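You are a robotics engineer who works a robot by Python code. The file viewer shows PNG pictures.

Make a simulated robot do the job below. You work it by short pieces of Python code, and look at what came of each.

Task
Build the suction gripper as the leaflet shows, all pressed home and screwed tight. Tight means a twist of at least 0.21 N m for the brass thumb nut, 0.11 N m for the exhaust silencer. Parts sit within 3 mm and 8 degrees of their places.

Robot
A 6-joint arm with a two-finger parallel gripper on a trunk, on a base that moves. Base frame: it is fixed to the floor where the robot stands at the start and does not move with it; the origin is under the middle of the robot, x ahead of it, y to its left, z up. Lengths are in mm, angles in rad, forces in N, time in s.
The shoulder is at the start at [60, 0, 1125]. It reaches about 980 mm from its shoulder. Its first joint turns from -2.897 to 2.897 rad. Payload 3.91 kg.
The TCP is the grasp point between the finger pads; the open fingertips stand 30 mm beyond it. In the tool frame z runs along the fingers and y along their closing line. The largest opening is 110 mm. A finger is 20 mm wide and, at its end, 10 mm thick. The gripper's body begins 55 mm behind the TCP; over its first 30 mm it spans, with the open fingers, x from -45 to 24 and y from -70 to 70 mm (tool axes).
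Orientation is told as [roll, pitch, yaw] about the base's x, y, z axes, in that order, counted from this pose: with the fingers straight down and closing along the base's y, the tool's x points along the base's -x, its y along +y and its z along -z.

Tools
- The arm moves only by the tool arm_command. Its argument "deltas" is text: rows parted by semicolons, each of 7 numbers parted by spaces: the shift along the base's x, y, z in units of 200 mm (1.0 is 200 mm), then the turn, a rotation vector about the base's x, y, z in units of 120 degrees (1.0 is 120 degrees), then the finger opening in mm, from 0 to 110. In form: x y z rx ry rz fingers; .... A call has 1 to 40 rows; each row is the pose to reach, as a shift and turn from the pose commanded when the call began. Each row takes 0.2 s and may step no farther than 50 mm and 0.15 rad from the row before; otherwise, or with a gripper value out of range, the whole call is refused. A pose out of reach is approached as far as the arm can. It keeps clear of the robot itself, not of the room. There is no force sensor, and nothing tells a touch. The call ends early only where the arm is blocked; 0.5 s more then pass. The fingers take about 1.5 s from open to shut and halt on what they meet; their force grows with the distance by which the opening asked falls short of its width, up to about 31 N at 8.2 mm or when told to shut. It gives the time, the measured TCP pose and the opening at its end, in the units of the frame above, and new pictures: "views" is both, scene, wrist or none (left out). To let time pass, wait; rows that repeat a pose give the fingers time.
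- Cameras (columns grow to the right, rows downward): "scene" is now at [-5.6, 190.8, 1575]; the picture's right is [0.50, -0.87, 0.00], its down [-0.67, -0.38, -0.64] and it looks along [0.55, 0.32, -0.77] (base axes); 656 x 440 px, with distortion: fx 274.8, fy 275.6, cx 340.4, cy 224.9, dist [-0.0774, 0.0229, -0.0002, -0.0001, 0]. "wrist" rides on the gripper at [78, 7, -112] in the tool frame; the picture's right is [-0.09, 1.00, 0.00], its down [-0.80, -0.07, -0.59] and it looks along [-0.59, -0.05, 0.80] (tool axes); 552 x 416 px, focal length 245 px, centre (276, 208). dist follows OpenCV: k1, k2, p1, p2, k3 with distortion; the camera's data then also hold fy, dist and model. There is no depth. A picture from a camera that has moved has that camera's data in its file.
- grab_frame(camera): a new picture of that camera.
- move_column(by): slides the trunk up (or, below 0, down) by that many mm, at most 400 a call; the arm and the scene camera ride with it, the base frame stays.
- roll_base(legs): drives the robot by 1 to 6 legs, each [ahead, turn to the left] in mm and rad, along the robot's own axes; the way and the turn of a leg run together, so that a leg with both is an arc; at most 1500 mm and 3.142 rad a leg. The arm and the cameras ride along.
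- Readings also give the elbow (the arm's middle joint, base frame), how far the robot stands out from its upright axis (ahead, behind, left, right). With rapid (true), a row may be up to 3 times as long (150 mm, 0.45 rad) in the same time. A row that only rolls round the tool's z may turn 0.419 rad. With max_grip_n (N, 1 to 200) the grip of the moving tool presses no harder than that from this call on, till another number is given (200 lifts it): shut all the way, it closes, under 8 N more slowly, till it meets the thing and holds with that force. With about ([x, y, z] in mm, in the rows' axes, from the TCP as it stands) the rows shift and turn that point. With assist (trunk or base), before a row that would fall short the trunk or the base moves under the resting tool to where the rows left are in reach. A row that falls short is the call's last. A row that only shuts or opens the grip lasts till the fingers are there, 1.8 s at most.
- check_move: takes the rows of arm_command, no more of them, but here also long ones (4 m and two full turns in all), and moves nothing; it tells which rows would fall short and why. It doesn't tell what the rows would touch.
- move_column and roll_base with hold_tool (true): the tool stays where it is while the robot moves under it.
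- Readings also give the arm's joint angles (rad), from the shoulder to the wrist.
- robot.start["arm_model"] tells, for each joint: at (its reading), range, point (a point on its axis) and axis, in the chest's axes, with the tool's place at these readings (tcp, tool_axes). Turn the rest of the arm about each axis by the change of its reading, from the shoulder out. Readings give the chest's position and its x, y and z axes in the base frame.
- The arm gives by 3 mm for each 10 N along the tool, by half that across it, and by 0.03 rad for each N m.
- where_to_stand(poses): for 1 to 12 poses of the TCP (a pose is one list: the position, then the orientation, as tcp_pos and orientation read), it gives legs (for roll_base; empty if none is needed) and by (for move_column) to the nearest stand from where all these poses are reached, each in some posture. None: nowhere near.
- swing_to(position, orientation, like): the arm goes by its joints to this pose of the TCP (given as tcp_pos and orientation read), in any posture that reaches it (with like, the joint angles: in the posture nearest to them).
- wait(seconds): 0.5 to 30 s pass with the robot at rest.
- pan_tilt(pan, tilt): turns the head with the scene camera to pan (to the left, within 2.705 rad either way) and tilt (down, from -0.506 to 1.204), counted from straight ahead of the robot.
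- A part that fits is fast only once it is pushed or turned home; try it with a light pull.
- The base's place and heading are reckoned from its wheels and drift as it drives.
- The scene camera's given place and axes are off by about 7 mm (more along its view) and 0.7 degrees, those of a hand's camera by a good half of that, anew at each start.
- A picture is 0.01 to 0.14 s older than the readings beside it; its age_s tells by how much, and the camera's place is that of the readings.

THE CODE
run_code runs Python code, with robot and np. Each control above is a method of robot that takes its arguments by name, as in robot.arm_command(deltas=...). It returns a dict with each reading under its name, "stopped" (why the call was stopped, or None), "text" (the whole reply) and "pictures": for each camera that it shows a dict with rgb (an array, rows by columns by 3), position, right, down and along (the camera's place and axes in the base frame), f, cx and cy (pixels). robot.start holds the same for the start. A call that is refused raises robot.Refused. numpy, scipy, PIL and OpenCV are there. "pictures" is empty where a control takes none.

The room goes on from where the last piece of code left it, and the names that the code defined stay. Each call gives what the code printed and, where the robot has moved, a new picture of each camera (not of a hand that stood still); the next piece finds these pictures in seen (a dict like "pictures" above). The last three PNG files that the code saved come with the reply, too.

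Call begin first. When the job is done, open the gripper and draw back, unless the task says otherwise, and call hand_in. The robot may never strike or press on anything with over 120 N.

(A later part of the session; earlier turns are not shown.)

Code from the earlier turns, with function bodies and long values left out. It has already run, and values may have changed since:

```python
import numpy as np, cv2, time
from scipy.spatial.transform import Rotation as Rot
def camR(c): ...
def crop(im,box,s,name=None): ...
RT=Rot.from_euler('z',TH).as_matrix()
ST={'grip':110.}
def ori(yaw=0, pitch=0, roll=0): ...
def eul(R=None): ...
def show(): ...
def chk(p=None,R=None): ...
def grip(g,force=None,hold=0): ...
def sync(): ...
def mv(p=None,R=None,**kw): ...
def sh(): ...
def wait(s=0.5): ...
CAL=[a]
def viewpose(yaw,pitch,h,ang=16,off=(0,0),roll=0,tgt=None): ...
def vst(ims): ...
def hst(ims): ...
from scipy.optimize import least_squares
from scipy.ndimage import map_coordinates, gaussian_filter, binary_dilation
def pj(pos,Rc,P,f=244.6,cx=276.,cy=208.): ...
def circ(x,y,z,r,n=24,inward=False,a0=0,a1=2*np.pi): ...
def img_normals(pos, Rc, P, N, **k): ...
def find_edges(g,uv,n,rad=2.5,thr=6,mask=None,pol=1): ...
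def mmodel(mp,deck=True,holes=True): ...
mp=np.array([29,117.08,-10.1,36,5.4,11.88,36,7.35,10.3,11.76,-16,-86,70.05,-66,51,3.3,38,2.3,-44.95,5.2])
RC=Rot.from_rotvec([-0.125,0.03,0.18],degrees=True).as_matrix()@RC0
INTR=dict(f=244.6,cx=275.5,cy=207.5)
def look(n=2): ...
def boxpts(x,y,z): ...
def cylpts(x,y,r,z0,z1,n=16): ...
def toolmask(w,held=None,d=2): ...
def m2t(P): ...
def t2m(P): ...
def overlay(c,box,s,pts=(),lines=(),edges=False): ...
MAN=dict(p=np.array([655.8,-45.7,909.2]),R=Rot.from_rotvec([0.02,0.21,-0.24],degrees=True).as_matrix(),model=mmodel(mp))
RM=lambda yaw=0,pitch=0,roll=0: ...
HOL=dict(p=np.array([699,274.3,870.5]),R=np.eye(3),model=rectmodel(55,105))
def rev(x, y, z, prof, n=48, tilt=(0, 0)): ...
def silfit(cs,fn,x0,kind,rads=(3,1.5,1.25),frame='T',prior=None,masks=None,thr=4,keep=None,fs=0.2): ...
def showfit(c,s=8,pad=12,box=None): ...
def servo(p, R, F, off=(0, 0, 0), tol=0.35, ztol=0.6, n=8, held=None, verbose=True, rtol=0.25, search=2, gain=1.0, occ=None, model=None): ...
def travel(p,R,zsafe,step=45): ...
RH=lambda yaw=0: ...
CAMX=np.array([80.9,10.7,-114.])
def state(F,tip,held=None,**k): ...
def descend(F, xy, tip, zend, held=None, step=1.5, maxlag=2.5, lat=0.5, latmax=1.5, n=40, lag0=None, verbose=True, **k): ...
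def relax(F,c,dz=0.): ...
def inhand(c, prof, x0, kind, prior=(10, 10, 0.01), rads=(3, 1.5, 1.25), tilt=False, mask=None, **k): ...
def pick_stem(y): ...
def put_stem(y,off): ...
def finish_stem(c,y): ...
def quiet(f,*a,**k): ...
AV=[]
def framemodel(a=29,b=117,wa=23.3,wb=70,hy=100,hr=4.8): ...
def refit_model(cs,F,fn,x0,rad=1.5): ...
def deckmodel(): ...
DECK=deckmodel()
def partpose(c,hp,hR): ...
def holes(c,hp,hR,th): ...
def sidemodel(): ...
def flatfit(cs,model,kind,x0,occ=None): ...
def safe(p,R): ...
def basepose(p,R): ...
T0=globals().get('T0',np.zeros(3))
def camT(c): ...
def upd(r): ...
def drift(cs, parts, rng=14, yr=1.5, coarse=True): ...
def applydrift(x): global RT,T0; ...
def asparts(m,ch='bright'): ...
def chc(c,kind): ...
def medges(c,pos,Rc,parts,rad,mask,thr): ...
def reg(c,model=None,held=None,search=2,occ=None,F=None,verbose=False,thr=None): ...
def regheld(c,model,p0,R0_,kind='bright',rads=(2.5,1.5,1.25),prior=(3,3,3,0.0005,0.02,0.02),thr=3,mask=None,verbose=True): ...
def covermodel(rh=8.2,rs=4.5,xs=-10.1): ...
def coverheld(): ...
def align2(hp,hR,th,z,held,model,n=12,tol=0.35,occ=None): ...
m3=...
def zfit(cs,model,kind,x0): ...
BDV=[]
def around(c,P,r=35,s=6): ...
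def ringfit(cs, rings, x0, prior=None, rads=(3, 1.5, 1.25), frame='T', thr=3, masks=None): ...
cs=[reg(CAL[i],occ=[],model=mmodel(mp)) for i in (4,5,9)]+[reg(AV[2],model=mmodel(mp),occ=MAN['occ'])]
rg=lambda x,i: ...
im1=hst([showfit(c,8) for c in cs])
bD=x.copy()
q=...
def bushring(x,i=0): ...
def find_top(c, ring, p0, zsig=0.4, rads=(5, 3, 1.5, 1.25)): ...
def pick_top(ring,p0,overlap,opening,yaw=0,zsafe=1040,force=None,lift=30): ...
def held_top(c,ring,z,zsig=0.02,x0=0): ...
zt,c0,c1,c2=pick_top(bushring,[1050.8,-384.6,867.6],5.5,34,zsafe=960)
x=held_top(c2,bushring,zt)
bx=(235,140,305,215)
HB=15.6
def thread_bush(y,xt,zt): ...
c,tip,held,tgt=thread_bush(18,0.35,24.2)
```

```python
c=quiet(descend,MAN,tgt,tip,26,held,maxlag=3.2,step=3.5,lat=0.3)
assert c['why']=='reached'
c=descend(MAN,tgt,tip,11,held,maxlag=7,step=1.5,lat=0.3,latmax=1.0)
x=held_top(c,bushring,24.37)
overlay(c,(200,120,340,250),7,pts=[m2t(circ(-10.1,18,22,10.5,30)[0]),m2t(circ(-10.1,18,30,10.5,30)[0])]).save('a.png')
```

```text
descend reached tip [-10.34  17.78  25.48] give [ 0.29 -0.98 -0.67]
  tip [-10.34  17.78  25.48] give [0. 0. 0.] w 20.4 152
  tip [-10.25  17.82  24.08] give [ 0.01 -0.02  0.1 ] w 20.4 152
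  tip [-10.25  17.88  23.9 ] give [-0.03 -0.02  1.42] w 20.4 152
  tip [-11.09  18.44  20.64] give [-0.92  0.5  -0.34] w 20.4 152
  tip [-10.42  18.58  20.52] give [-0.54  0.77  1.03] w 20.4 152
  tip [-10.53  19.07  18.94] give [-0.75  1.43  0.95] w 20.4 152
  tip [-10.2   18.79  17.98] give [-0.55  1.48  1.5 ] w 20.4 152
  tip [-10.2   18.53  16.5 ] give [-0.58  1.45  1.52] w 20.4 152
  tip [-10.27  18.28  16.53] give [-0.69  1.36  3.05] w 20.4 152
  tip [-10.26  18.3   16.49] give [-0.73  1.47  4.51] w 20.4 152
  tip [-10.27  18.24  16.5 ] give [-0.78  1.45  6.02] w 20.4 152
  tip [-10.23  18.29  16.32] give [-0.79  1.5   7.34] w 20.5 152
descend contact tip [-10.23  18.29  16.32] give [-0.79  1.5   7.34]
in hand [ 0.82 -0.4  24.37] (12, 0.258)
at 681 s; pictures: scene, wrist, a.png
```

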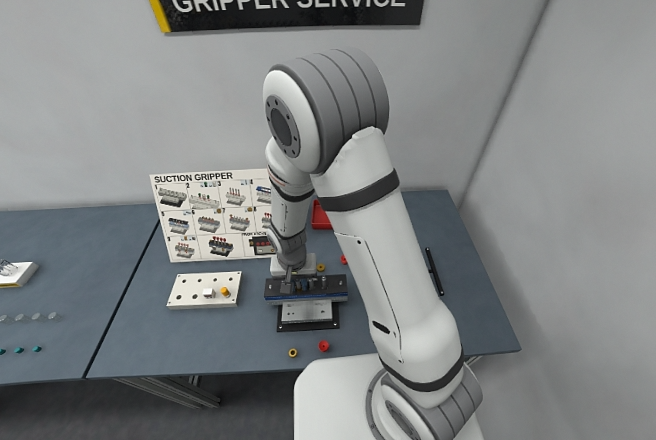

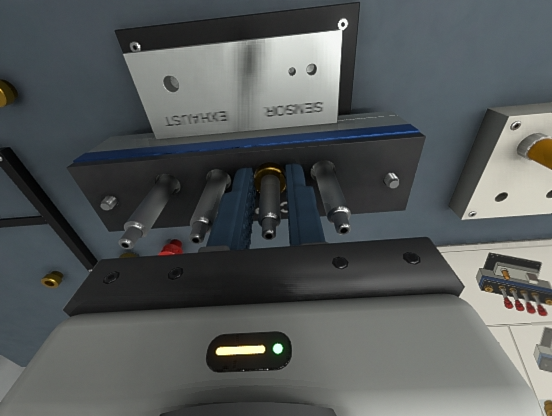

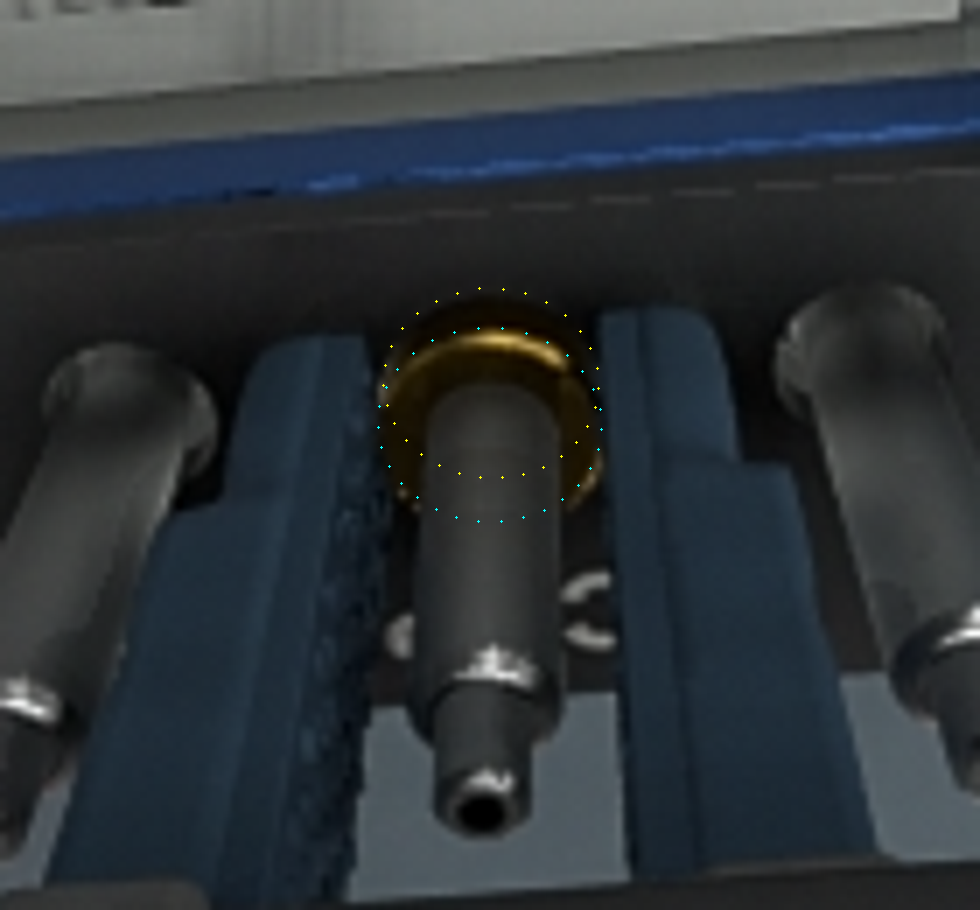

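```python
def press_top(y,ztop,gap,maxlag,x=-10.1,c=None):
    tp=np.array([0,0,30.]); tg=np.array([x,y,0])
    c=state(MAN,tp); mv(ST['cp']+MAN['R']@[0,0,ztop+3.5-c['tip'][2]],step=6,hold=2)
    c=servo(m2t(tg+[0,0,ztop+3]),RM(),MAN,off=tp,ztol=1,tol=0.7,gain=0.8)
    grip(gap,hold=2)
    c=descend(MAN,tg,tp,ztop-6,None,maxlag=maxlag,step=1.6,lat=0)
    return c
relax(MAN,c,-0.5); grip(25,hold=1)
c=press_top(18,32,14.5,13)
```

```text
servo 0 e [-0.12 -0.65 -0.31] ang 0.17 (152, 0.104)
  tip [-9.8  18.66 35.08] give [0. 0. 0.] w 14.4 152
  tip [-10.54  19.59  32.71] give [-0.74  0.93 -0.77] w 14.5 152
  tip [-10.6   18.66  31.39] give [-0.8  -0.   -0.49] w 14.4 152
  tip [-10.48  19.19  31.12] give [-0.68  0.53  0.84] w 14.4 152
  tip [-10.48  19.21  31.11] give [-0.67  0.55  2.42] w 14.4 152
  tip [-10.49  19.19  31.13] give [-0.69  0.53  4.04] w 14.4 152
  tip [-10.48  19.17  31.11] give [-0.68  0.51  5.62] w 14.4 152
  tip [-10.51  19.11  31.16] give [-0.71  0.45  7.28] w 14.4 152
  tip [-10.54  19.09  31.22] give [-0.74  0.43  8.94] w 14.4 152
  tip [-10.53  19.09  31.2 ] give [-0.73  0.43 10.52] w 14.4 152
  tip [-10.54  19.12  31.22] give [-0.74  0.46 12.14] w 14.5 152
  tip [-10.49  19.09  31.16] give [-0.68  0.43 13.54] w 14.5 152
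descend contact tip [-10.49  19.09  31.16] give [-0.68  0.43 13.54]
at 693 s; pictures: scene, wrist
```

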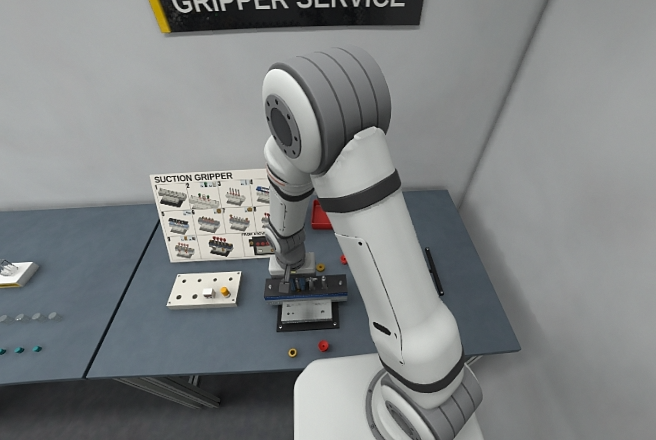

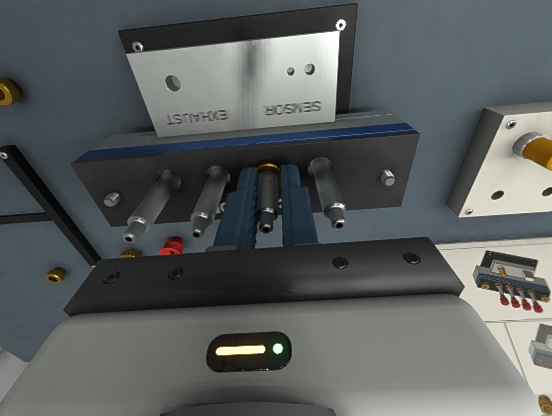

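```python
relax(MAN,c,1); grip(24,hold=1); mv(ST['cp']+[0,0,75],step=15,hold=1); grip(80)
def gam(c,g=0.5):
    d=dict(c); d['rgb']=(255*(c['rgb']/255.)**g).astype(np.uint8); return d
ims=[]
for args in [(-150,25,215,22),(130,25,215,22),(60,20,215,22),(-20,0,230,30)]:
    p,R=viewpose(*args,tgt=m2t([-10,18,28])); print(t2m(p).round(), t2m(p+R@[0,0,30]).round())
    print(chk(p,R)['text'][:80])
```

```text
[ 20.  44. 106.] [ 9. 37. 79.]
would fall short: row 9 (row 9: joint 6 at its end (1 is at the shoulder); short
[ 20.  -7. 106.] [12.  2. 79.]
every row is in reach
[-20. -13. 109.] [-15.  -5.  81.]
every row is in reach
[-48.  24. 115.] [-47.  24.  85.]
every row is in reach
at 698 s; pictures: scene, wrist
```

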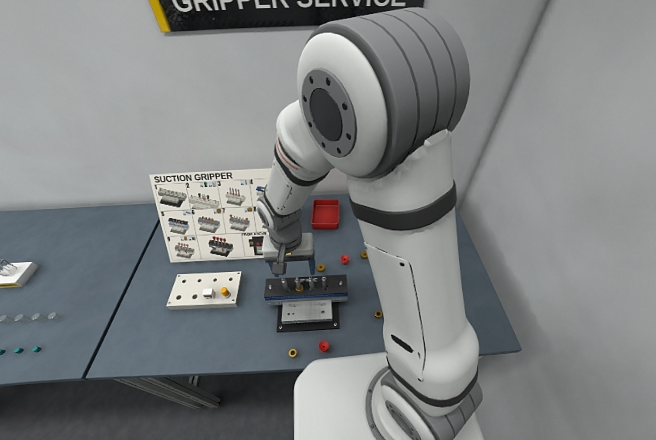

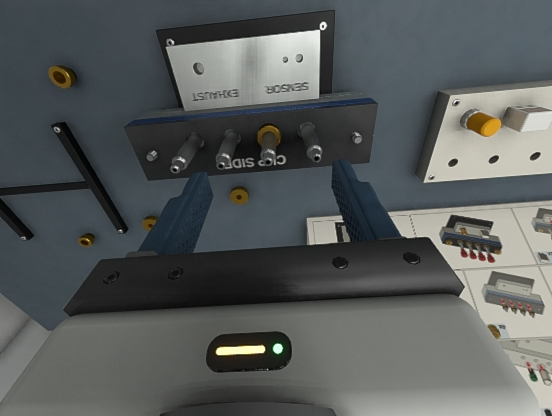

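```python
mv(m2t([-10,18,150]),RM())
p,R=viewpose(135,35,250,22,tgt=m2t([-10,18,28])); print(t2m(p).round(), t2m(p+R@[0,0,30]).round()); safe(p,R)
mv(m2t([30,0,160]),ori(135,15)); mv(p,R,hold=2)
c=reg(look(8),search=3,verbose=True,occ=MAN['occ']+[boxpts((-29,29),(-117,117),(0,22))])
u=pj(c['position'],camR(c),m2t([-10,18,26]),**INTR).round().astype(int); bx=(u[0]-30,u[1]-30,u[0]+30,u[1]+25)
i1=hst([crop(gam(c),bx,12),overlay(gam(c),bx,12,pts=[m2t(circ(-10.1,18,22,10.6,30)[0]),m2t(circ(-10.1,18,31.1,10.6,30)[0])])])
k=BDV[1]; b=[1050.8,-384.6]
i2=hst([around(gam(k),[1051,-385,860],25,14),overlay(gam(k),(246,95,296,145),14,pts=[circ(*b,867.2-h,r,30)[0] for r,h in ((10.7,0),(10.7,9),(7.6,16))])])
vst([i1,i2]).save('a.png')
```

```text
[ 52. -34. 117.] [ 40. -22.  93.]
reg (37, 0.041) d [-0.13  0.2   0.6   0.02  0.    0.01]
at 703 s; pictures: scene, wrist, a.png
```

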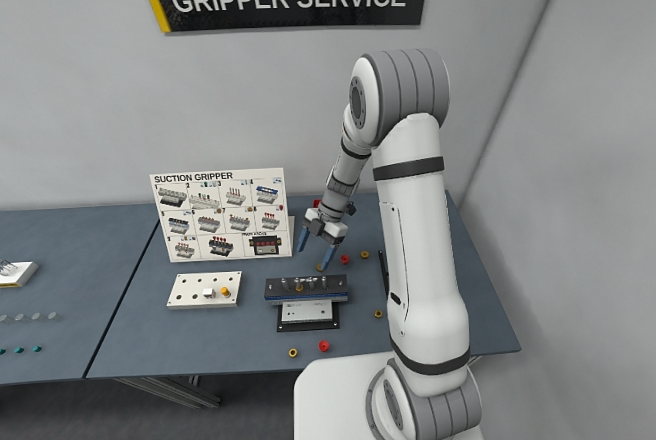

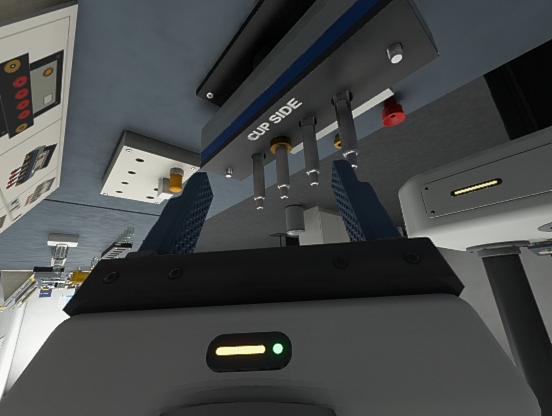

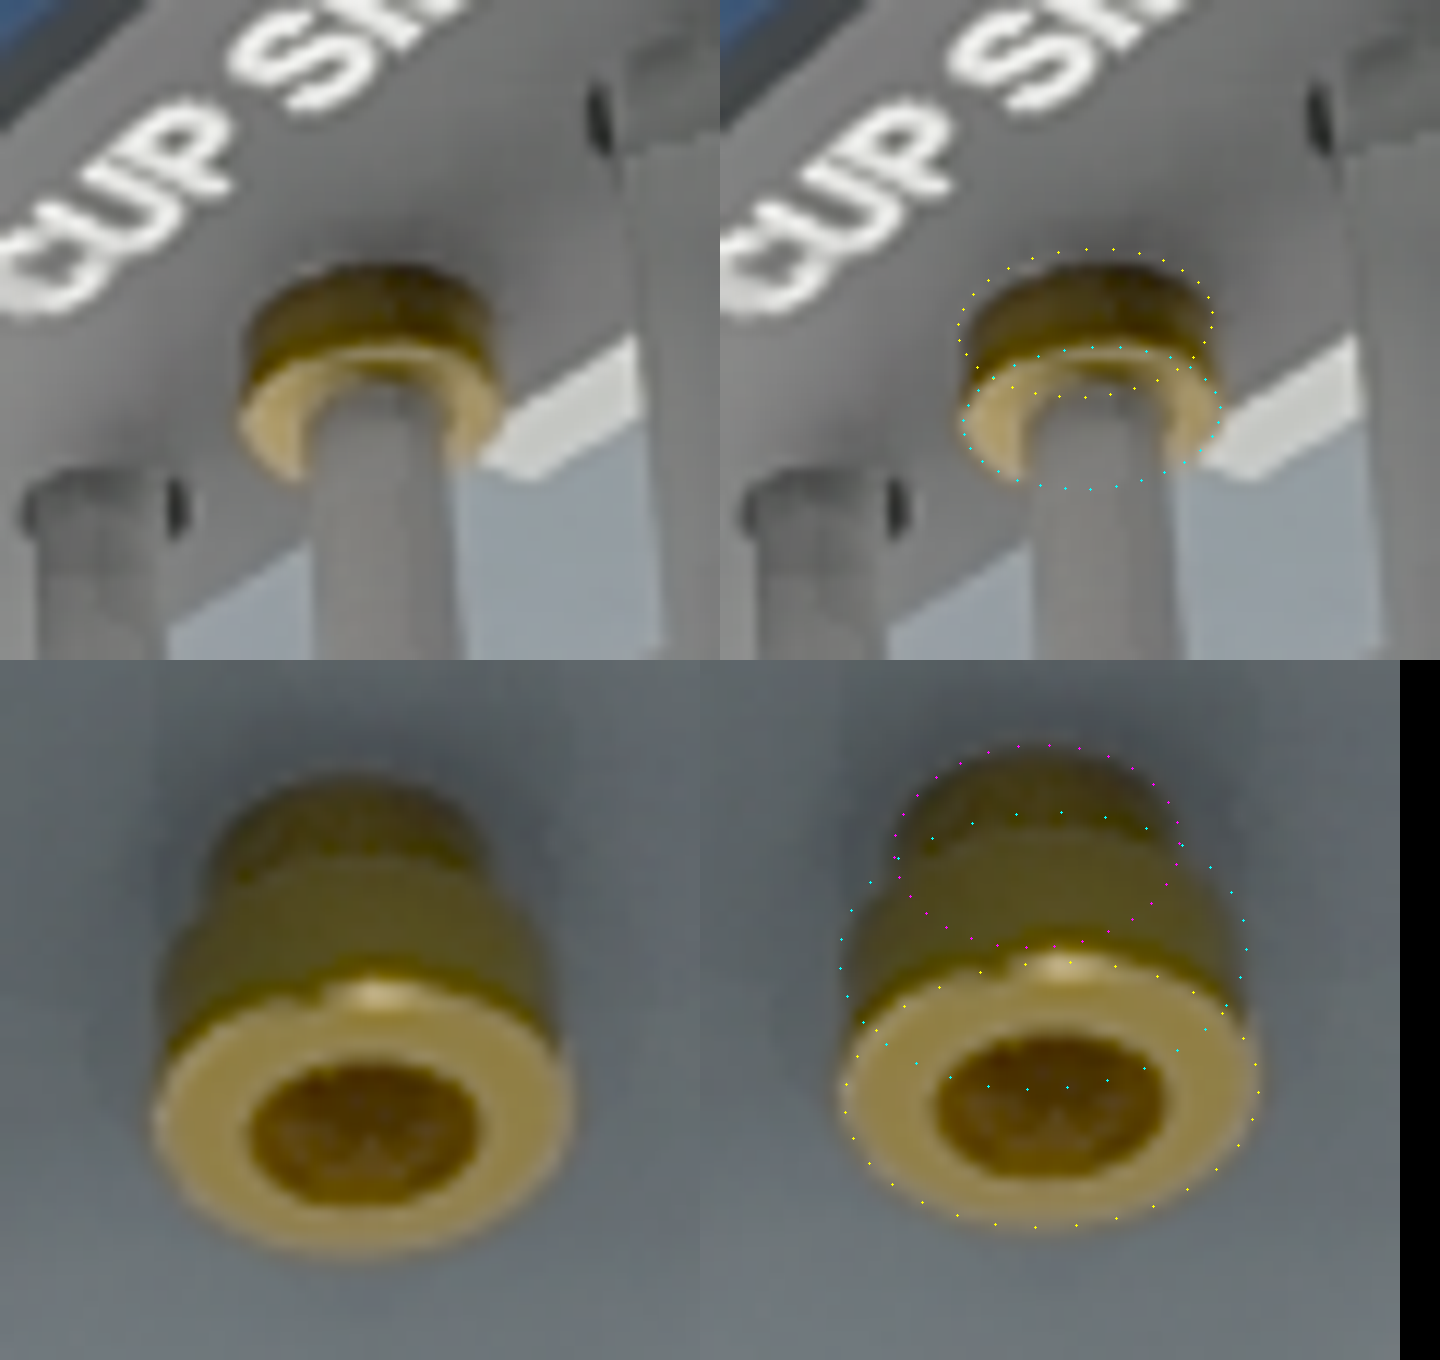

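```python
mv(m2t([30,0,160]),ori(135,10)); mv(m2t([14,36,140]),RM()); grip(0)
tp=np.array([0,0,30.])
c=servo(m2t([14,78,100]),RM(),MAN,off=tp,tol=1,ztol=2,n=0,verbose=False)
mv(m2t([8,77,135]),RM()); mv(m2t([8,77,62]),RM(),step=20,hold=2)
c=servo(m2t([8,77,27]),RM(),MAN,off=tp,tol=1,ztol=1)
c=descend(MAN,[8,77],tp,18,None,maxlag=2.8,lat=0)
relax(MAN,c,2); mv(m2t([8,77,135]),RM(),step=20); grip(25.5)
mv(m2t([-10.1,18,125]),RM(),hold=2)
c=servo(m2t([-10.1,18,92]),RM(),MAN,off=tp,tol=0.7,ztol=2)
mv(ST['cp']-[0,0,55],step=15,hold=2)
c=servo(m2t([-10.1,18,36]),RM(),MAN,off=tp,tol=0.7,ztol=2)
c=quiet(descend,MAN,[-10.1,18],tp,25.5,None,maxlag=2.8,step=3)
grip(0,hold=2); ca=state(MAN,tp); print(ca['tip'],ca['lag'],ST['w'])
mv(ST['cp']+[0,0,3],hold=2); cb=state(MAN,tp); print(cb['tip'],cb['lag'])
vst([crop(gam(k),(60,100,460,230),3.8) for k in (ca,cb)]).save('a.png')
```

```text
servo 1 e [-0.28 -0.15 -0.42] ang 0.13 (151, 0.085)
  tip [ 8.28 77.15 27.41] give [0. 0. 0.] w 0.2 151
  tip [ 8.57 76.69 25.35] give [ 0.29 -0.46 -0.56] w 0.2 149
  tip [ 8.82 76.85 24.21] give [ 0.54 -0.3  -0.2 ] w 0.2 147
  tip [ 8.81 76.84 24.21] give [ 0.53 -0.31  1.3 ] w 0.2 147
  tip [ 8.88 76.95 22.36] give [ 0.6  -0.2   0.95] w 0.2 146
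  tip [ 8.89 76.95 22.3 ] give [ 0.61 -0.2   2.39] w 0.2 145
  tip [ 8.91 76.96 22.24] give [ 0.63 -0.19  3.34] w 0.2 145
descend contact tip [ 8.91 76.96 22.24] give [ 0.63 -0.19  3.34]
servo 1 e [-0.37 -0.28 -1.53] ang 0.15 (152, 0.109)
servo 1 e [0.22 0.07 0.46] ang 0.16 (152, 0.111)
descend reached tip [-10.72  18.64  24.35] give [-1.03  1.16 -0.61]
[-10.708  18.596  24.212] [-1.162  1.283 -1.249] 20.2
[-10.553  18.684  26.909] [-0.996  1.37  -1.552]
at 729 s; pictures: scene, wrist, a.png
```

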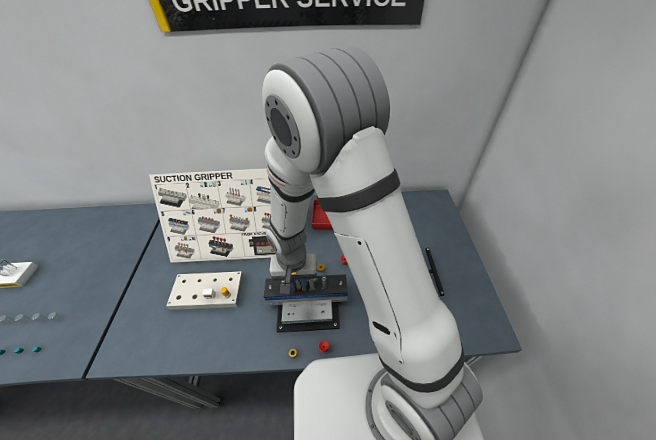

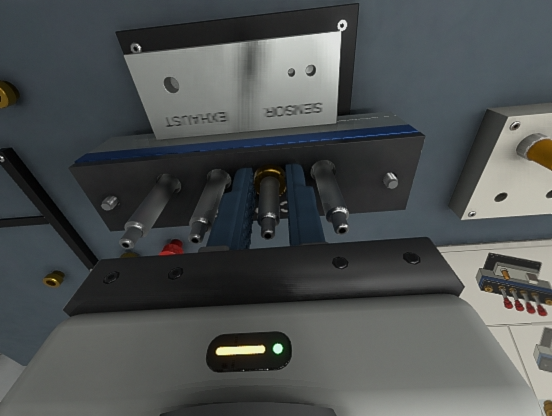

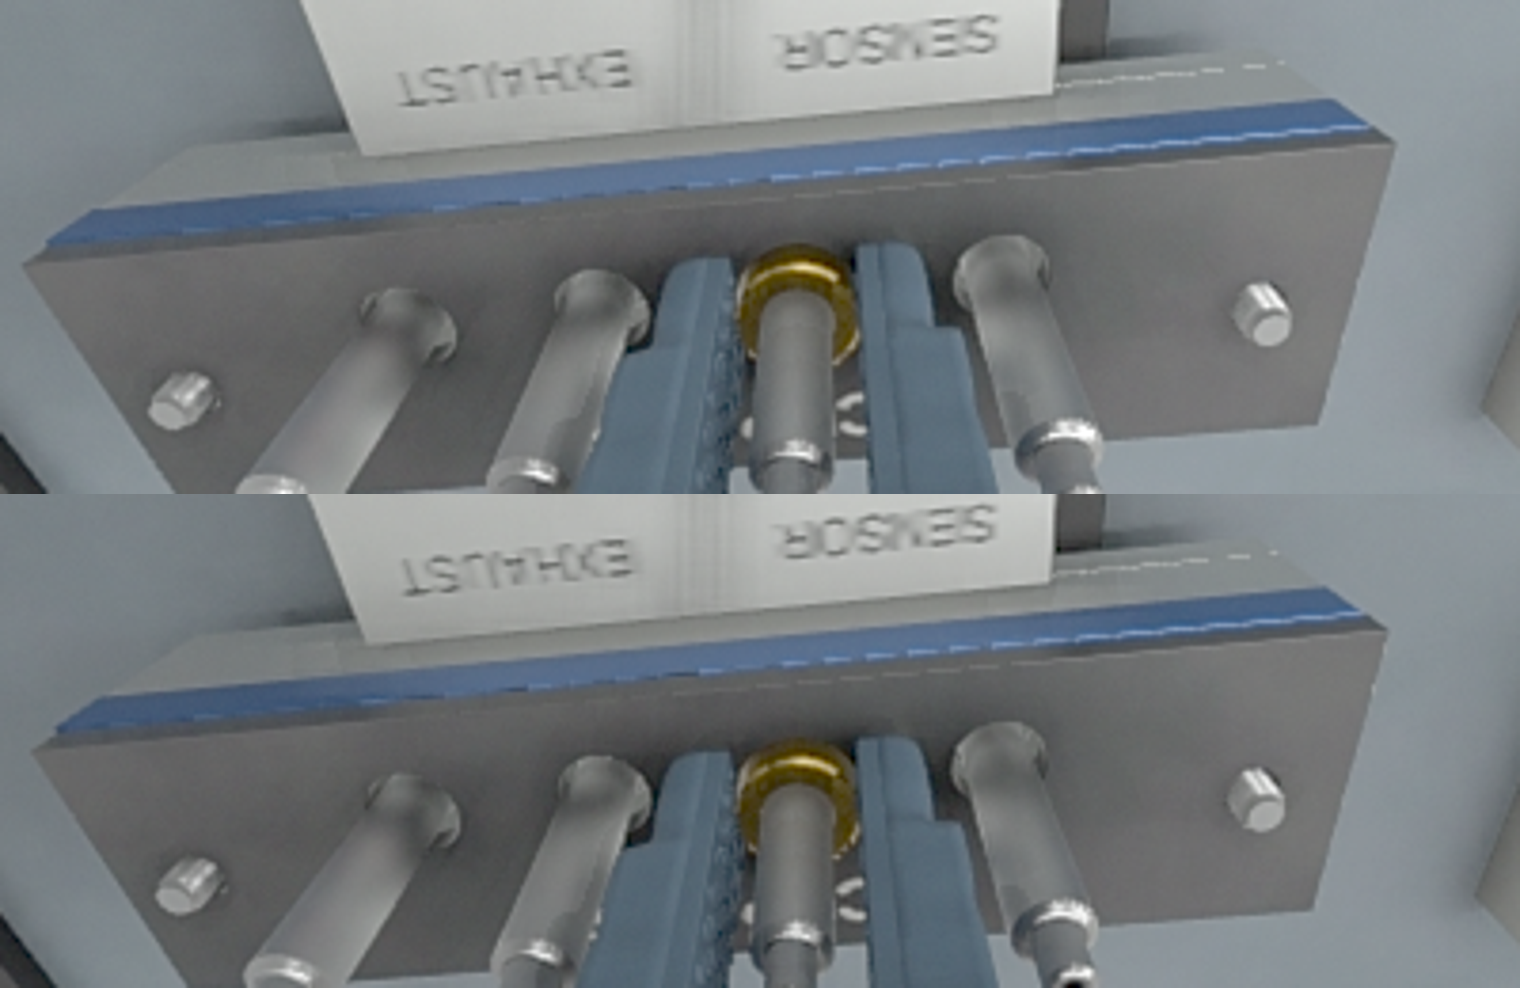

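```python
c=descend(MAN,[-10.1,18],tp,20,None,maxlag=6,step=1.3,lat=0.4,lag0=ca['lag'])
relax(MAN,c,-0.5); grip(25,hold=1); mv(ST['cp']+[0,0,75],step=15,hold=1)
zt,c0,c1,c2=pick_top(bushring,[823.7,-361.8,866.8],5.0,34,zsafe=1050)
x=held_top(c2,bushring,zt); held_top(c2,bushring,zt,5)
hst([showfit(k,7,box=(235,140,305,215)) for k in (c0,c2)]).save('a.png')
```

```text
tip [-10.55  18.68  26.91] give [ 0.17  0.09 -0.31] w 20.2 152
  tip [-10.51  17.81  26.01] give [ 0.03 -0.51  0.09] w 20.2 152
  tip [-10.51  17.38  24.91] give [-0.14 -1.02  0.3 ] w 20.2 152
  tip [-10.58  17.41  24.11] give [-0.36 -1.24  0.8 ] w 20.2 152
  tip [-10.45  17.42  24.12] give [-0.43 -1.46  2.11] w 20.2 152
  tip [-10.4   17.42  24.09] give [-0.52 -1.69  3.38] w 20.2 152
  tip [-10.42  17.43  24.13] give [-0.66 -1.91  4.72] w 20.2 152
  tip [-10.37  17.48  24.  ] give [-0.74 -2.09  5.89] w 20.2 152
  tip [-10.34  17.49  23.88] give [-0.82 -2.29  6.48] w 20.2 152
descend contact tip [-10.34  17.49  23.88] give [-0.82 -2.29  6.48]
top at [ 822.22 -361.19  866.8 ] (56, 0.216) lag [-1.6  5.9 -4.3]
  e [-0.93  2.58 -3.65] (56, 0.178) lag [-0.6  2.8 -2.2]
  e [-0.19  1.5  -2.33] (56, 0.206) lag [-0.6  2.5 -1.1]
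  e [-0.44  1.44 -0.31] (56, 0.192) lag [-0.4  1.9 -1.6]
  e [ 0.66  0.37 -0.62] (55, 0.102) lag [-0.7  1.7 -1.1]
  e [ 0.65  0.36 -0.56] (55, 0.105) lag [-1.1  1.3 -0.8]
  e [-1.08  0.44  0.62] (55, 0.142) lag [ 0.2  1.  -1.6]
  e [-0.    0.41  0.62] (56, 0.143) lag [-1.1  0.5 -2. ]
w 20.2 20.2 ztop in tool 24.82
in hand [ 0.54 -0.08 24.82] (43, 0.244)
in hand [ 1.33  0.03 23.53] (42, 0.265)
at 751 s; pictures: scene, wrist, a.png
```

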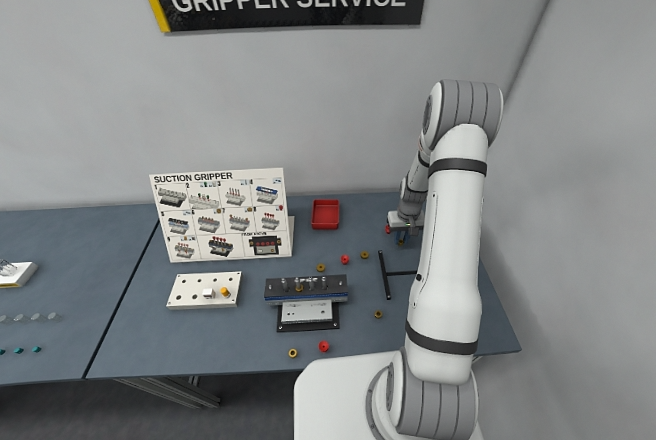

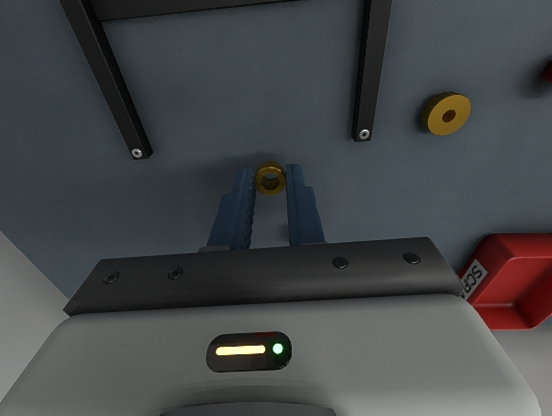

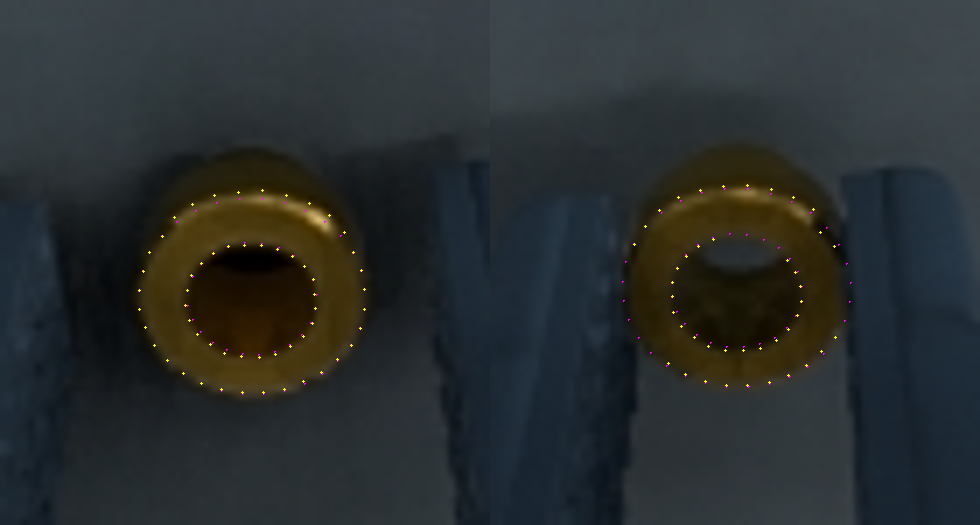

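```python
tp=np.array([0.5,0,0.]); held=[cylpts(0,0,12,23,42)]
travel(m2t([8,77,70]),RM(),1055)
c=servo(m2t([8,77,68]),RM(),MAN,off=tp,held=held,search=4,tol=1,ztol=1)
c=descend(MAN,[8,77],tp,57,held,maxlag=2.5,lat=0); zb=c['tip'][2]-22.25; print('bottom in tool',zb)
relax(MAN,c,2); mv(m2t([-18,90,85]),RM()); mv(m2t([-18,129,85]),RM(),hold=1)
c=servo(m2t([-18,128.5,70]),RM(),MAN,off=tp,held=held,tol=0.8,ztol=1,n=0); mv(ST['cp']-[0,0,14],hold=2)
c=servo(m2t([-18,128,68]),RM(),MAN,off=tp,held=held,tol=0.7,ztol=1)
c=quiet(descend,MAN,[-18,128],tp,22.25+zb-3.5,held,maxlag=2.5,lat=0.3)
c=servo(m2t([-18,125.3,22.25+zb-4]),RM(),MAN,off=tp,held=held,tol=0.7,ztol=1,n=4,gain=0.8)
c=descend(MAN,[-18,125.3],tp,50,held,maxlag=2.3,lat=0.2,step=1.0); zs=c['tip'][2]-22.25; print('shoulder in tool',zs,'shank',zb-zs)
held_top(c,bushring,zt); crop(gam(c),(200,130,340,230),8,'a.png')
relax(MAN,c,2); mv(ST['cp']+[0,3,25],hold=1)
```

```text
servo 4 e [ 0.29  0.11 -0.16] ang 0.1 (151, 0.085)
  tip [ 7.71 76.9  68.14] give [0. 0. 0.] w 20.4 151
  tip [ 7.86 77.08 66.53] give [ 0.15  0.18 -0.12] w 20.4 151
  tip [ 8.01 76.74 64.47] give [ 0.3  -0.16 -0.68] w 20.4 151
  tip [ 7.97 76.83 64.32] give [ 0.26 -0.06  0.68] w 20.1 150
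  tip [ 7.95 76.68 64.32] give [ 0.24 -0.22  2.17] w 20.1 149
  tip [ 7.98 76.6  64.31] give [ 0.27 -0.3   3.09] w 20.1 151
descend contact tip [ 7.98 76.6  64.31] give [ 0.27 -0.3   3.09]
bottom in tool 42.06213631491167
servo 0 e [ -0.74  -2.16 -16.57] ang 0.21 (152, 0.128)
servo 4 e [-0.22  0.6   0.76] ang 0.13 (143, 0.116)
descend reached tip [-18.22 128.07  59.57] give [-0.35  0.25 -0.99]
servo 1 e [ 0.13 -0.49 -0.82] ang 0.1 (139, 0.119)
  tip [-18.15 125.8   61.14] give [0. 0. 0.] w 19.9 139
  tip [-18.25 125.83  60.93] give [-0.13  0.13  0.79] w 19.9 140
  tip [-18.06 125.8   59.21] give [0.01 0.21 0.07] w 19.9 138
  tip [-17.86 125.99  58.04] give [ 0.19  0.5  -0.09] w 20.3 135
  tip [-17.79 126.06  57.79] give [0.29 0.71 0.65] w 20.2 135
  tip [-17.7  126.18  56.58] give [0.43 0.98 0.44] w 20.1 135
  tip [-17.7  126.04  56.69] give [0.48 1.01 1.55] w 20.1 135
  tip [-17.67 125.93  56.64] give [0.58 1.05 2.51] w 20.1 135
descend contact tip [-17.67 125.93  56.64] give [0.58 1.05 2.51]
shoulder in tool 34.39161226011159 shank 7.670524054800076
in hand [ 0.59 -0.15 24.82] (34, 0.281)
at 779 s; pictures: scene, wrist, a.png
```

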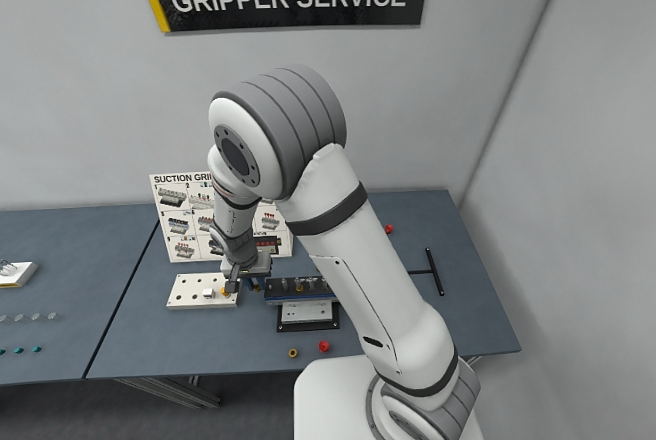

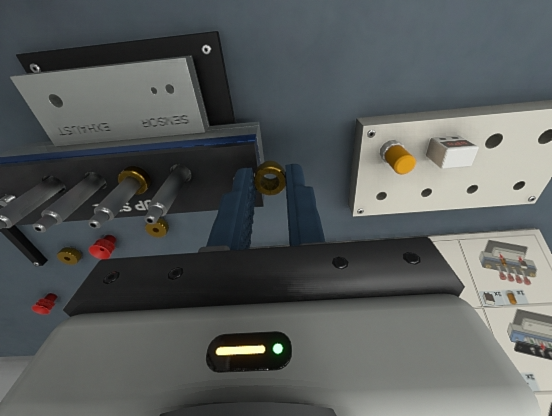

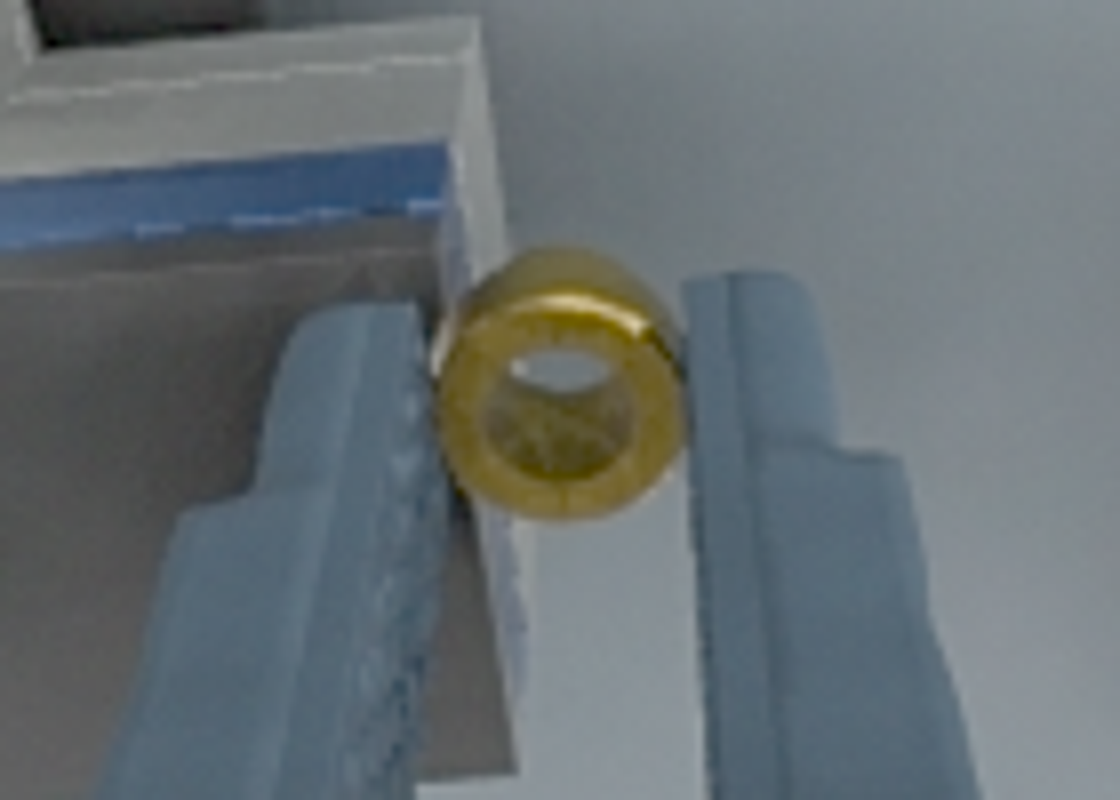

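```python
HB=16.5
x=held_top(c2,bushring,25.55)
c,tip,held,tgt=quiet(thread_bush,54,x[0],25.55)
assert c['why']=='reached'
c=quiet(descend,MAN,tgt,tip,26,held,maxlag=3.2,step=3.5,lat=0.3)
assert c['why']=='reached'
c=descend(MAN,tgt,tip,11,held,maxlag=6,step=1.2,lat=0.3,latmax=1.0)
```

```text
in hand [ 0.09 -0.15 25.55] (43, 0.245)
servo 1 e [0.03 0.31 0.32] ang 0.16 (152, 0.096)
servo 1 e [-0.35 -0.18  0.17] ang 0.13 (152, 0.09)
descend reached tip [-9.77 52.91 59.46] give [ 0.86 -1.58  0.31]
descend reached tip [-10.6   54.55  24.59] give [-0.98  1.19 -0.83]
  tip [-10.61  54.55  24.59] give [0. 0. 0.] w 20.2 152
  tip [-10.43  54.63  24.26] give [0.02 0.24 0.87] w 20.2 152
  tip [-10.24  54.82  22.76] give [0.11 0.63 0.57] w 20.2 151
  tip [-10.99  53.91  22.04] give [-0.68 -0.04  1.04] w 20.4 151
  tip [-10.07  53.85  20.44] give [-0.03 -0.12  0.65] w 20.0 152
  tip [-10.2   53.89  18.93] give [-0.15 -0.13  0.33] w 20.0 152
  tip [-10.14  54.03  18.7 ] give [-0.12 -0.02  1.31] w 20.0 152
  tip [-10.12  54.    16.44] give [-0.11 -0.04  0.25] w 20.0 151
  tip [-10.    54.08  15.9 ] give [0.   0.04 0.91] w 20.0 152
  tip [-10.02  54.15  14.45] give [0.01 0.14 0.66] w 20.2 152
  tip [-10.02  54.16  14.45] give [0.03 0.18 1.85] w 20.2 152
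  tip [-10.01  54.11  14.45] give [0.07 0.19 3.06] w 20.2 152
  tip [-10.01  54.12  14.43] give [0.1  0.23 4.24] w 20.2 152
  tip [-10.02  54.1   14.53] give [0.11 0.24 5.54] w 20.2 152
  tip [-9.97 54.09 14.38] give [0.19 0.27 6.45] w 20.3 152
descend contact tip [-9.97 54.09 14.38] give [0.19 0.27 6.45]
at 810 s; pictures: scene, wrist, a.png
```

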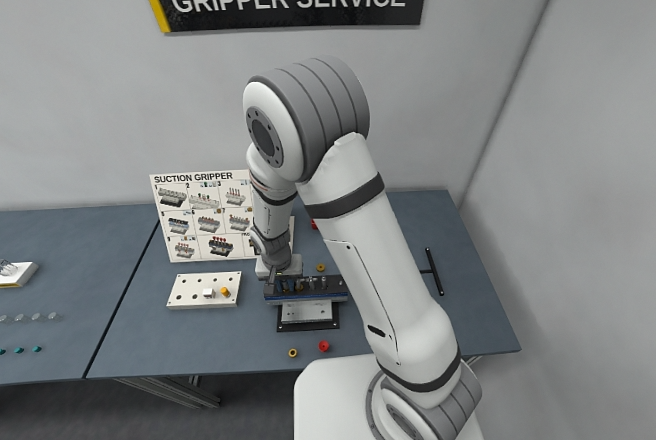

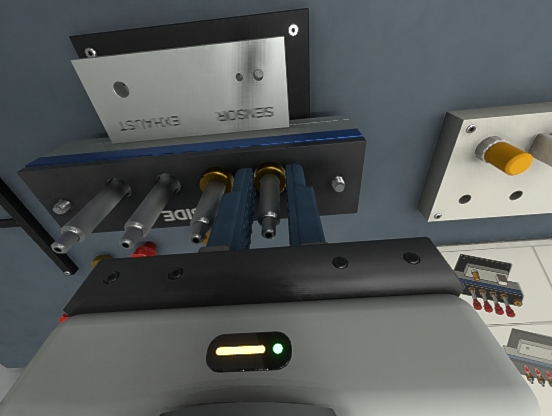

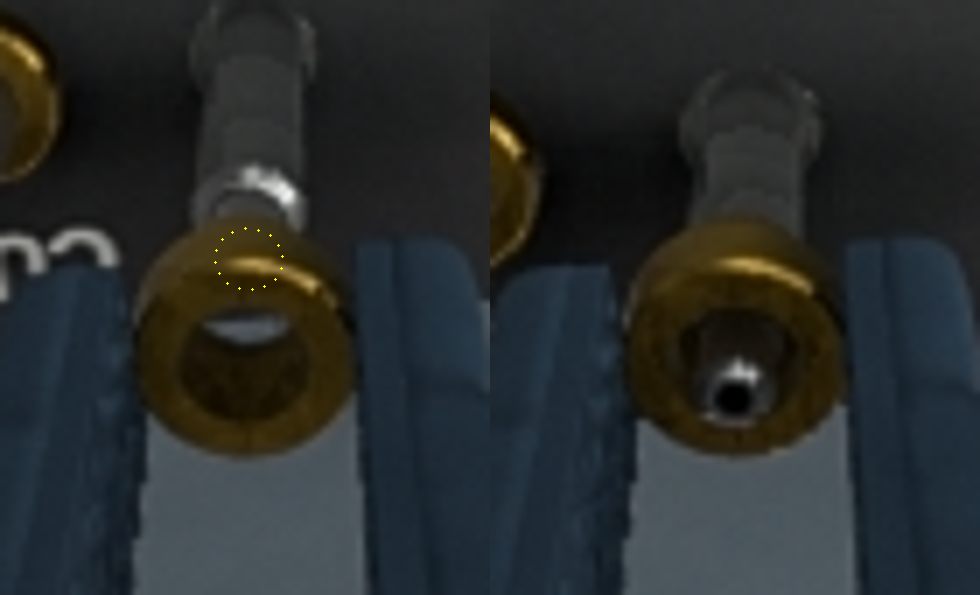

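```python
relax(MAN,c,-0.5); grip(24.5,hold=1)
c=quiet(press_top,54,31.5,14.5,7)
relax(MAN,c,1); grip(22,hold=1); mv(ST['cp']+[0,0,75],step=15,hold=1); grip(60)
CPV=[]
for i,args in enumerate([(0,0,190,3),(0,35,200,14),(-70,30,200,16),(60,25,200,16)]):
    p,R=viewpose(*args,tgt=[915,-341,868]); print(p)
    try: safe(p,R)
    except Exception as e: print(e); continue
    if not CPV: travel(p,R,1050)
    else: mv(p,R,hold=1)
    wait(); CPV.append(look(4))
hst([around(gam(c,0.7),[915,-341,866],32,6) for c in CPV]).save('a.png')
```

```text
servo 1 e [ 0.15  0.37 -0.04] ang 0.18 (152, 0.094)
descend contact tip [-9.98 53.83 30.98] give [0.19 0.07 7.55]
[ 983.056 -348.     945.74 ]
[ 892.193 -348.     952.206]
would fall short: row 3 (row 3: the arm can't take that pose from this posture; short by 28.0 mm and 0.175 rad; another posture of the arm reaches the last pose; with assist the robot looks for a place from which the rows are in reach)
[ 901.473 -324.301  948.937]
[ 914.469 -355.92   950.4  ]
would fall short: row 5, 6, 7, 8 (row 5: joint 4 at its end (1 is at the shoulder); short by 5.0 mm and 0.279 rad; another posture of the arm reaches the last pose; with assist the robot looks for a place from which the rows are in reach)
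at 831 s; pictures: scene, wrist, a.png
```

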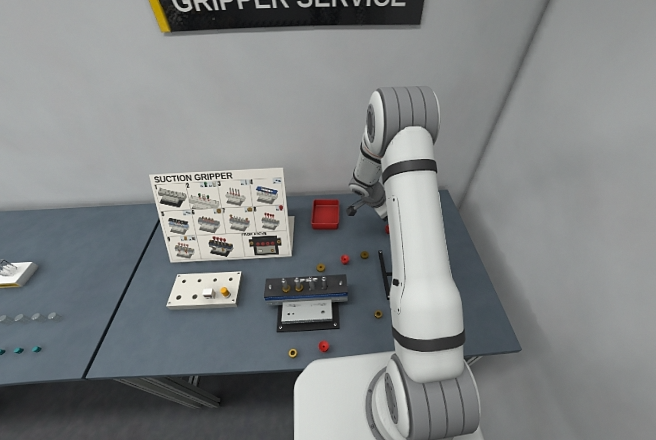

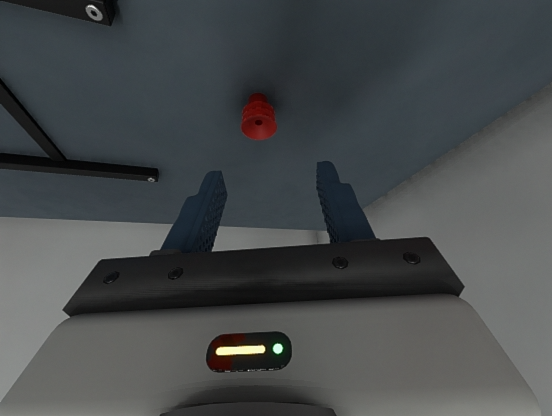

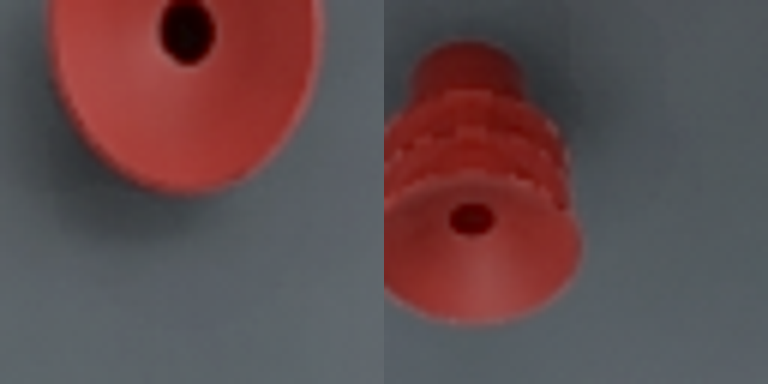

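```python
mv([880,-320,1050],ori(-40,10)); mv([760,-180,1170],ori(0,0)); mv([630,10,1185],ori(0,0),hold=2); sh()
r=upd(robot.roll_base(legs=[[-50,0],[0,-1.04],[-160,0],[0,1.0]])); show()
print(RT.T@(np.r_[r['robot x, y, heading'][:2],0]-T0), r['robot x, y, heading'][2]-Rot.from_matrix(RT).as_rotvec()[2])
sync()
p=[620,-20,1150]; safe(p,ori(0)); mv(p,ori(0),hold=2)
COVB=(m3[0]+[-0.3,0.1,22.1],m3[1])
PARTS=[(MAN,DECK,'bright'),(MAN,COVB,'B')]
c=look(2); x=drift([c],PARTS+[(HOL,HOL['model'],'bright')],rng=18,yr=2); applydrift(x)
DV=[]
for p,R in [([650,-46,1085],ori(0)),([640,-50,1080],ori(45)),([640,-46,1075],ori(-45)),([650,-46,1060],ori(0))]:
    safe(p,R); mv(p,R,hold=2); sh(); DV.append(look(2))
x=drift(DV,PARTS,coarse=False); applydrift(x)
c=reg(look(2),verbose=True); print(c['vp']-c['cp'],eul(c['vR']))
```

```text
t 836.1 p [ 631.3    8.2 1185.1] ypr [-0.2  -0.   -0.11] w 60.3 err [ 1.28 -1.84  0.11 -0.11  0.   -0.2 ]
t 844.0 p [ 495.8  125.8 1185.8] ypr [-1.23 -0.06  0.06] w 60.3 q [-0.684  0.089  0.     2.093  0.     0.958  0.716]
[ 133.364 -128.443    0.211] 0.009479615847940881
coarse [0. 3. 0. 0.]
drift [0.91 2.47 0.14] -0.18 387 0.19
t 846.7 p [ 649.2  -47.1 1085.3] ypr [0.19 0.06 0.06] w 60.3 err [-0.77 -1.15  0.35  0.06 -0.06  0.19]
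t 848.5 p [ 641.1  -47.9 1080.1] ypr [44.83 -0.06  0.17] w 60.3 err [ 1.13  2.12  0.15  0.08  0.16 -0.18]
t 851.6 p [ 642.1  -43.8 1074.3] ypr [-44.9    0.06  -0.23] w 60.3 err [ 2.08  2.17 -0.65 -0.2   0.12  0.1 ]
t 853.5 p [ 651.7  -44.  1058.4] ypr [ 0.19 -0.06 -0.17] w 60.3 err [ 1.67  2.03 -1.55 -0.17  0.06  0.19]
drift [ 0.71  0.06 -0.77] 0.24 964 0.33
reg (152, 0.119) d [0.18 0.39 0.7  0.01 0.   0.01]
[ 1.686  2.174 -0.26 ] [ 0.394 -0.053 -0.237]
at 854 s; pictures: scene, wrist
```

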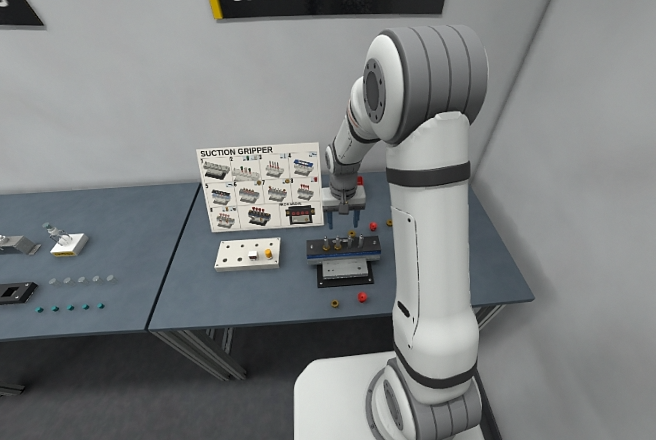

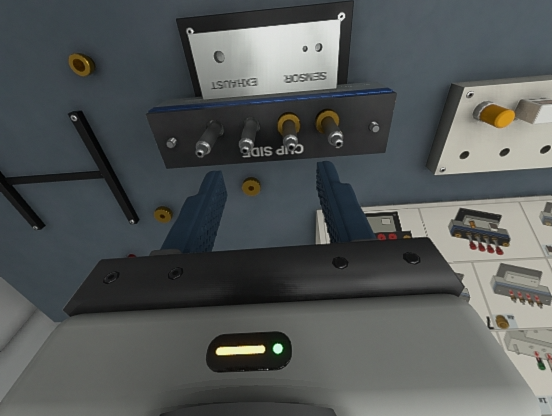

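```python
ST['cp']=ST['cp']+[1.2,1.0,-0.5]; ST['cR']=Rot.from_euler('z',0.35,degrees=True).as_matrix()@ST['cR']
def do_bush(p0,y):
    zt,c0,c1,c2=quiet(pick_top,bushring,p0,5.0,34,zsafe=1050)
    x=held_top(c2,bushring,zt); xf=held_top(c2,bushring,zt,5)
    showfit(c2,7,box=(235,140,305,215)).save('c.png')
    assert 19.5<ST['w']<21.5 and abs(x[0])<2 and abs(xf[2]+1.8-zt)<2.5
    c,tip,held,tgt=quiet(thread_bush,y,x[0],zt)
    assert c['why']=='reached'
    c=quiet(descend,MAN,tgt,tip,26,held,maxlag=3.2,step=3.5,lat=0.3)
    assert c['why']=='reached'
    c=quiet(descend,MAN,tgt,tip,11,held,maxlag=5.5,step=1.3,lat=0.3,latmax=1.0)
    assert c['tip'][2]<16.5
    relax(MAN,c,-0.5); grip(24.5,hold=1)
    c=quiet(press_top,y,31.5,14.5,7)
    relax(MAN,c,1); grip(22,hold=1); mv(ST['cp']+[0,0,75],step=15,hold=1)
do_bush([585.3,-248.4,867.0],-18)
```

```text
top at [ 584.9  -250.21  867.  ] (56, 0.227) lag [ 1.7 -1.3 -2.2]
w 20.2 20.2 ztop in tool 25.22
in hand [ 0.77 -0.06 25.22] (41, 0.263)
in hand [ 1.59  0.06 23.84] (41, 0.228)
servo 2 e [ 0.   -0.67  1.07] ang 0.21 (152, 0.11)
servo 0 e [-0.33 -0.26  0.55] ang 0.27 (152, 0.1)
descend reached tip [-10.77 -17.91  59.15] give [-1.59 -0.06 -0.24]
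descend reached tip [-10.26 -17.95  24.7 ] give [ 0.27  0.04 -1.1 ]
descend contact tip [-10.33 -18.5   23.41] give [-0.19 -1.55  5.91]
Traceback (most recent call last):
  File "code85", line 16, in <module>
    do_bush([585.3,-248.4,867.0],-18)
    ~~~~~~~^^^^^^^^^^^^^^^^^^^^^^^^^^
  File "code85", line 12, in do_bush
    assert c['tip'][2]<16.5
           ^^^^^^^^^^^^^^^^
AssertionError
at 888 s; pictures: scene, wrist, c.png, a.png
```

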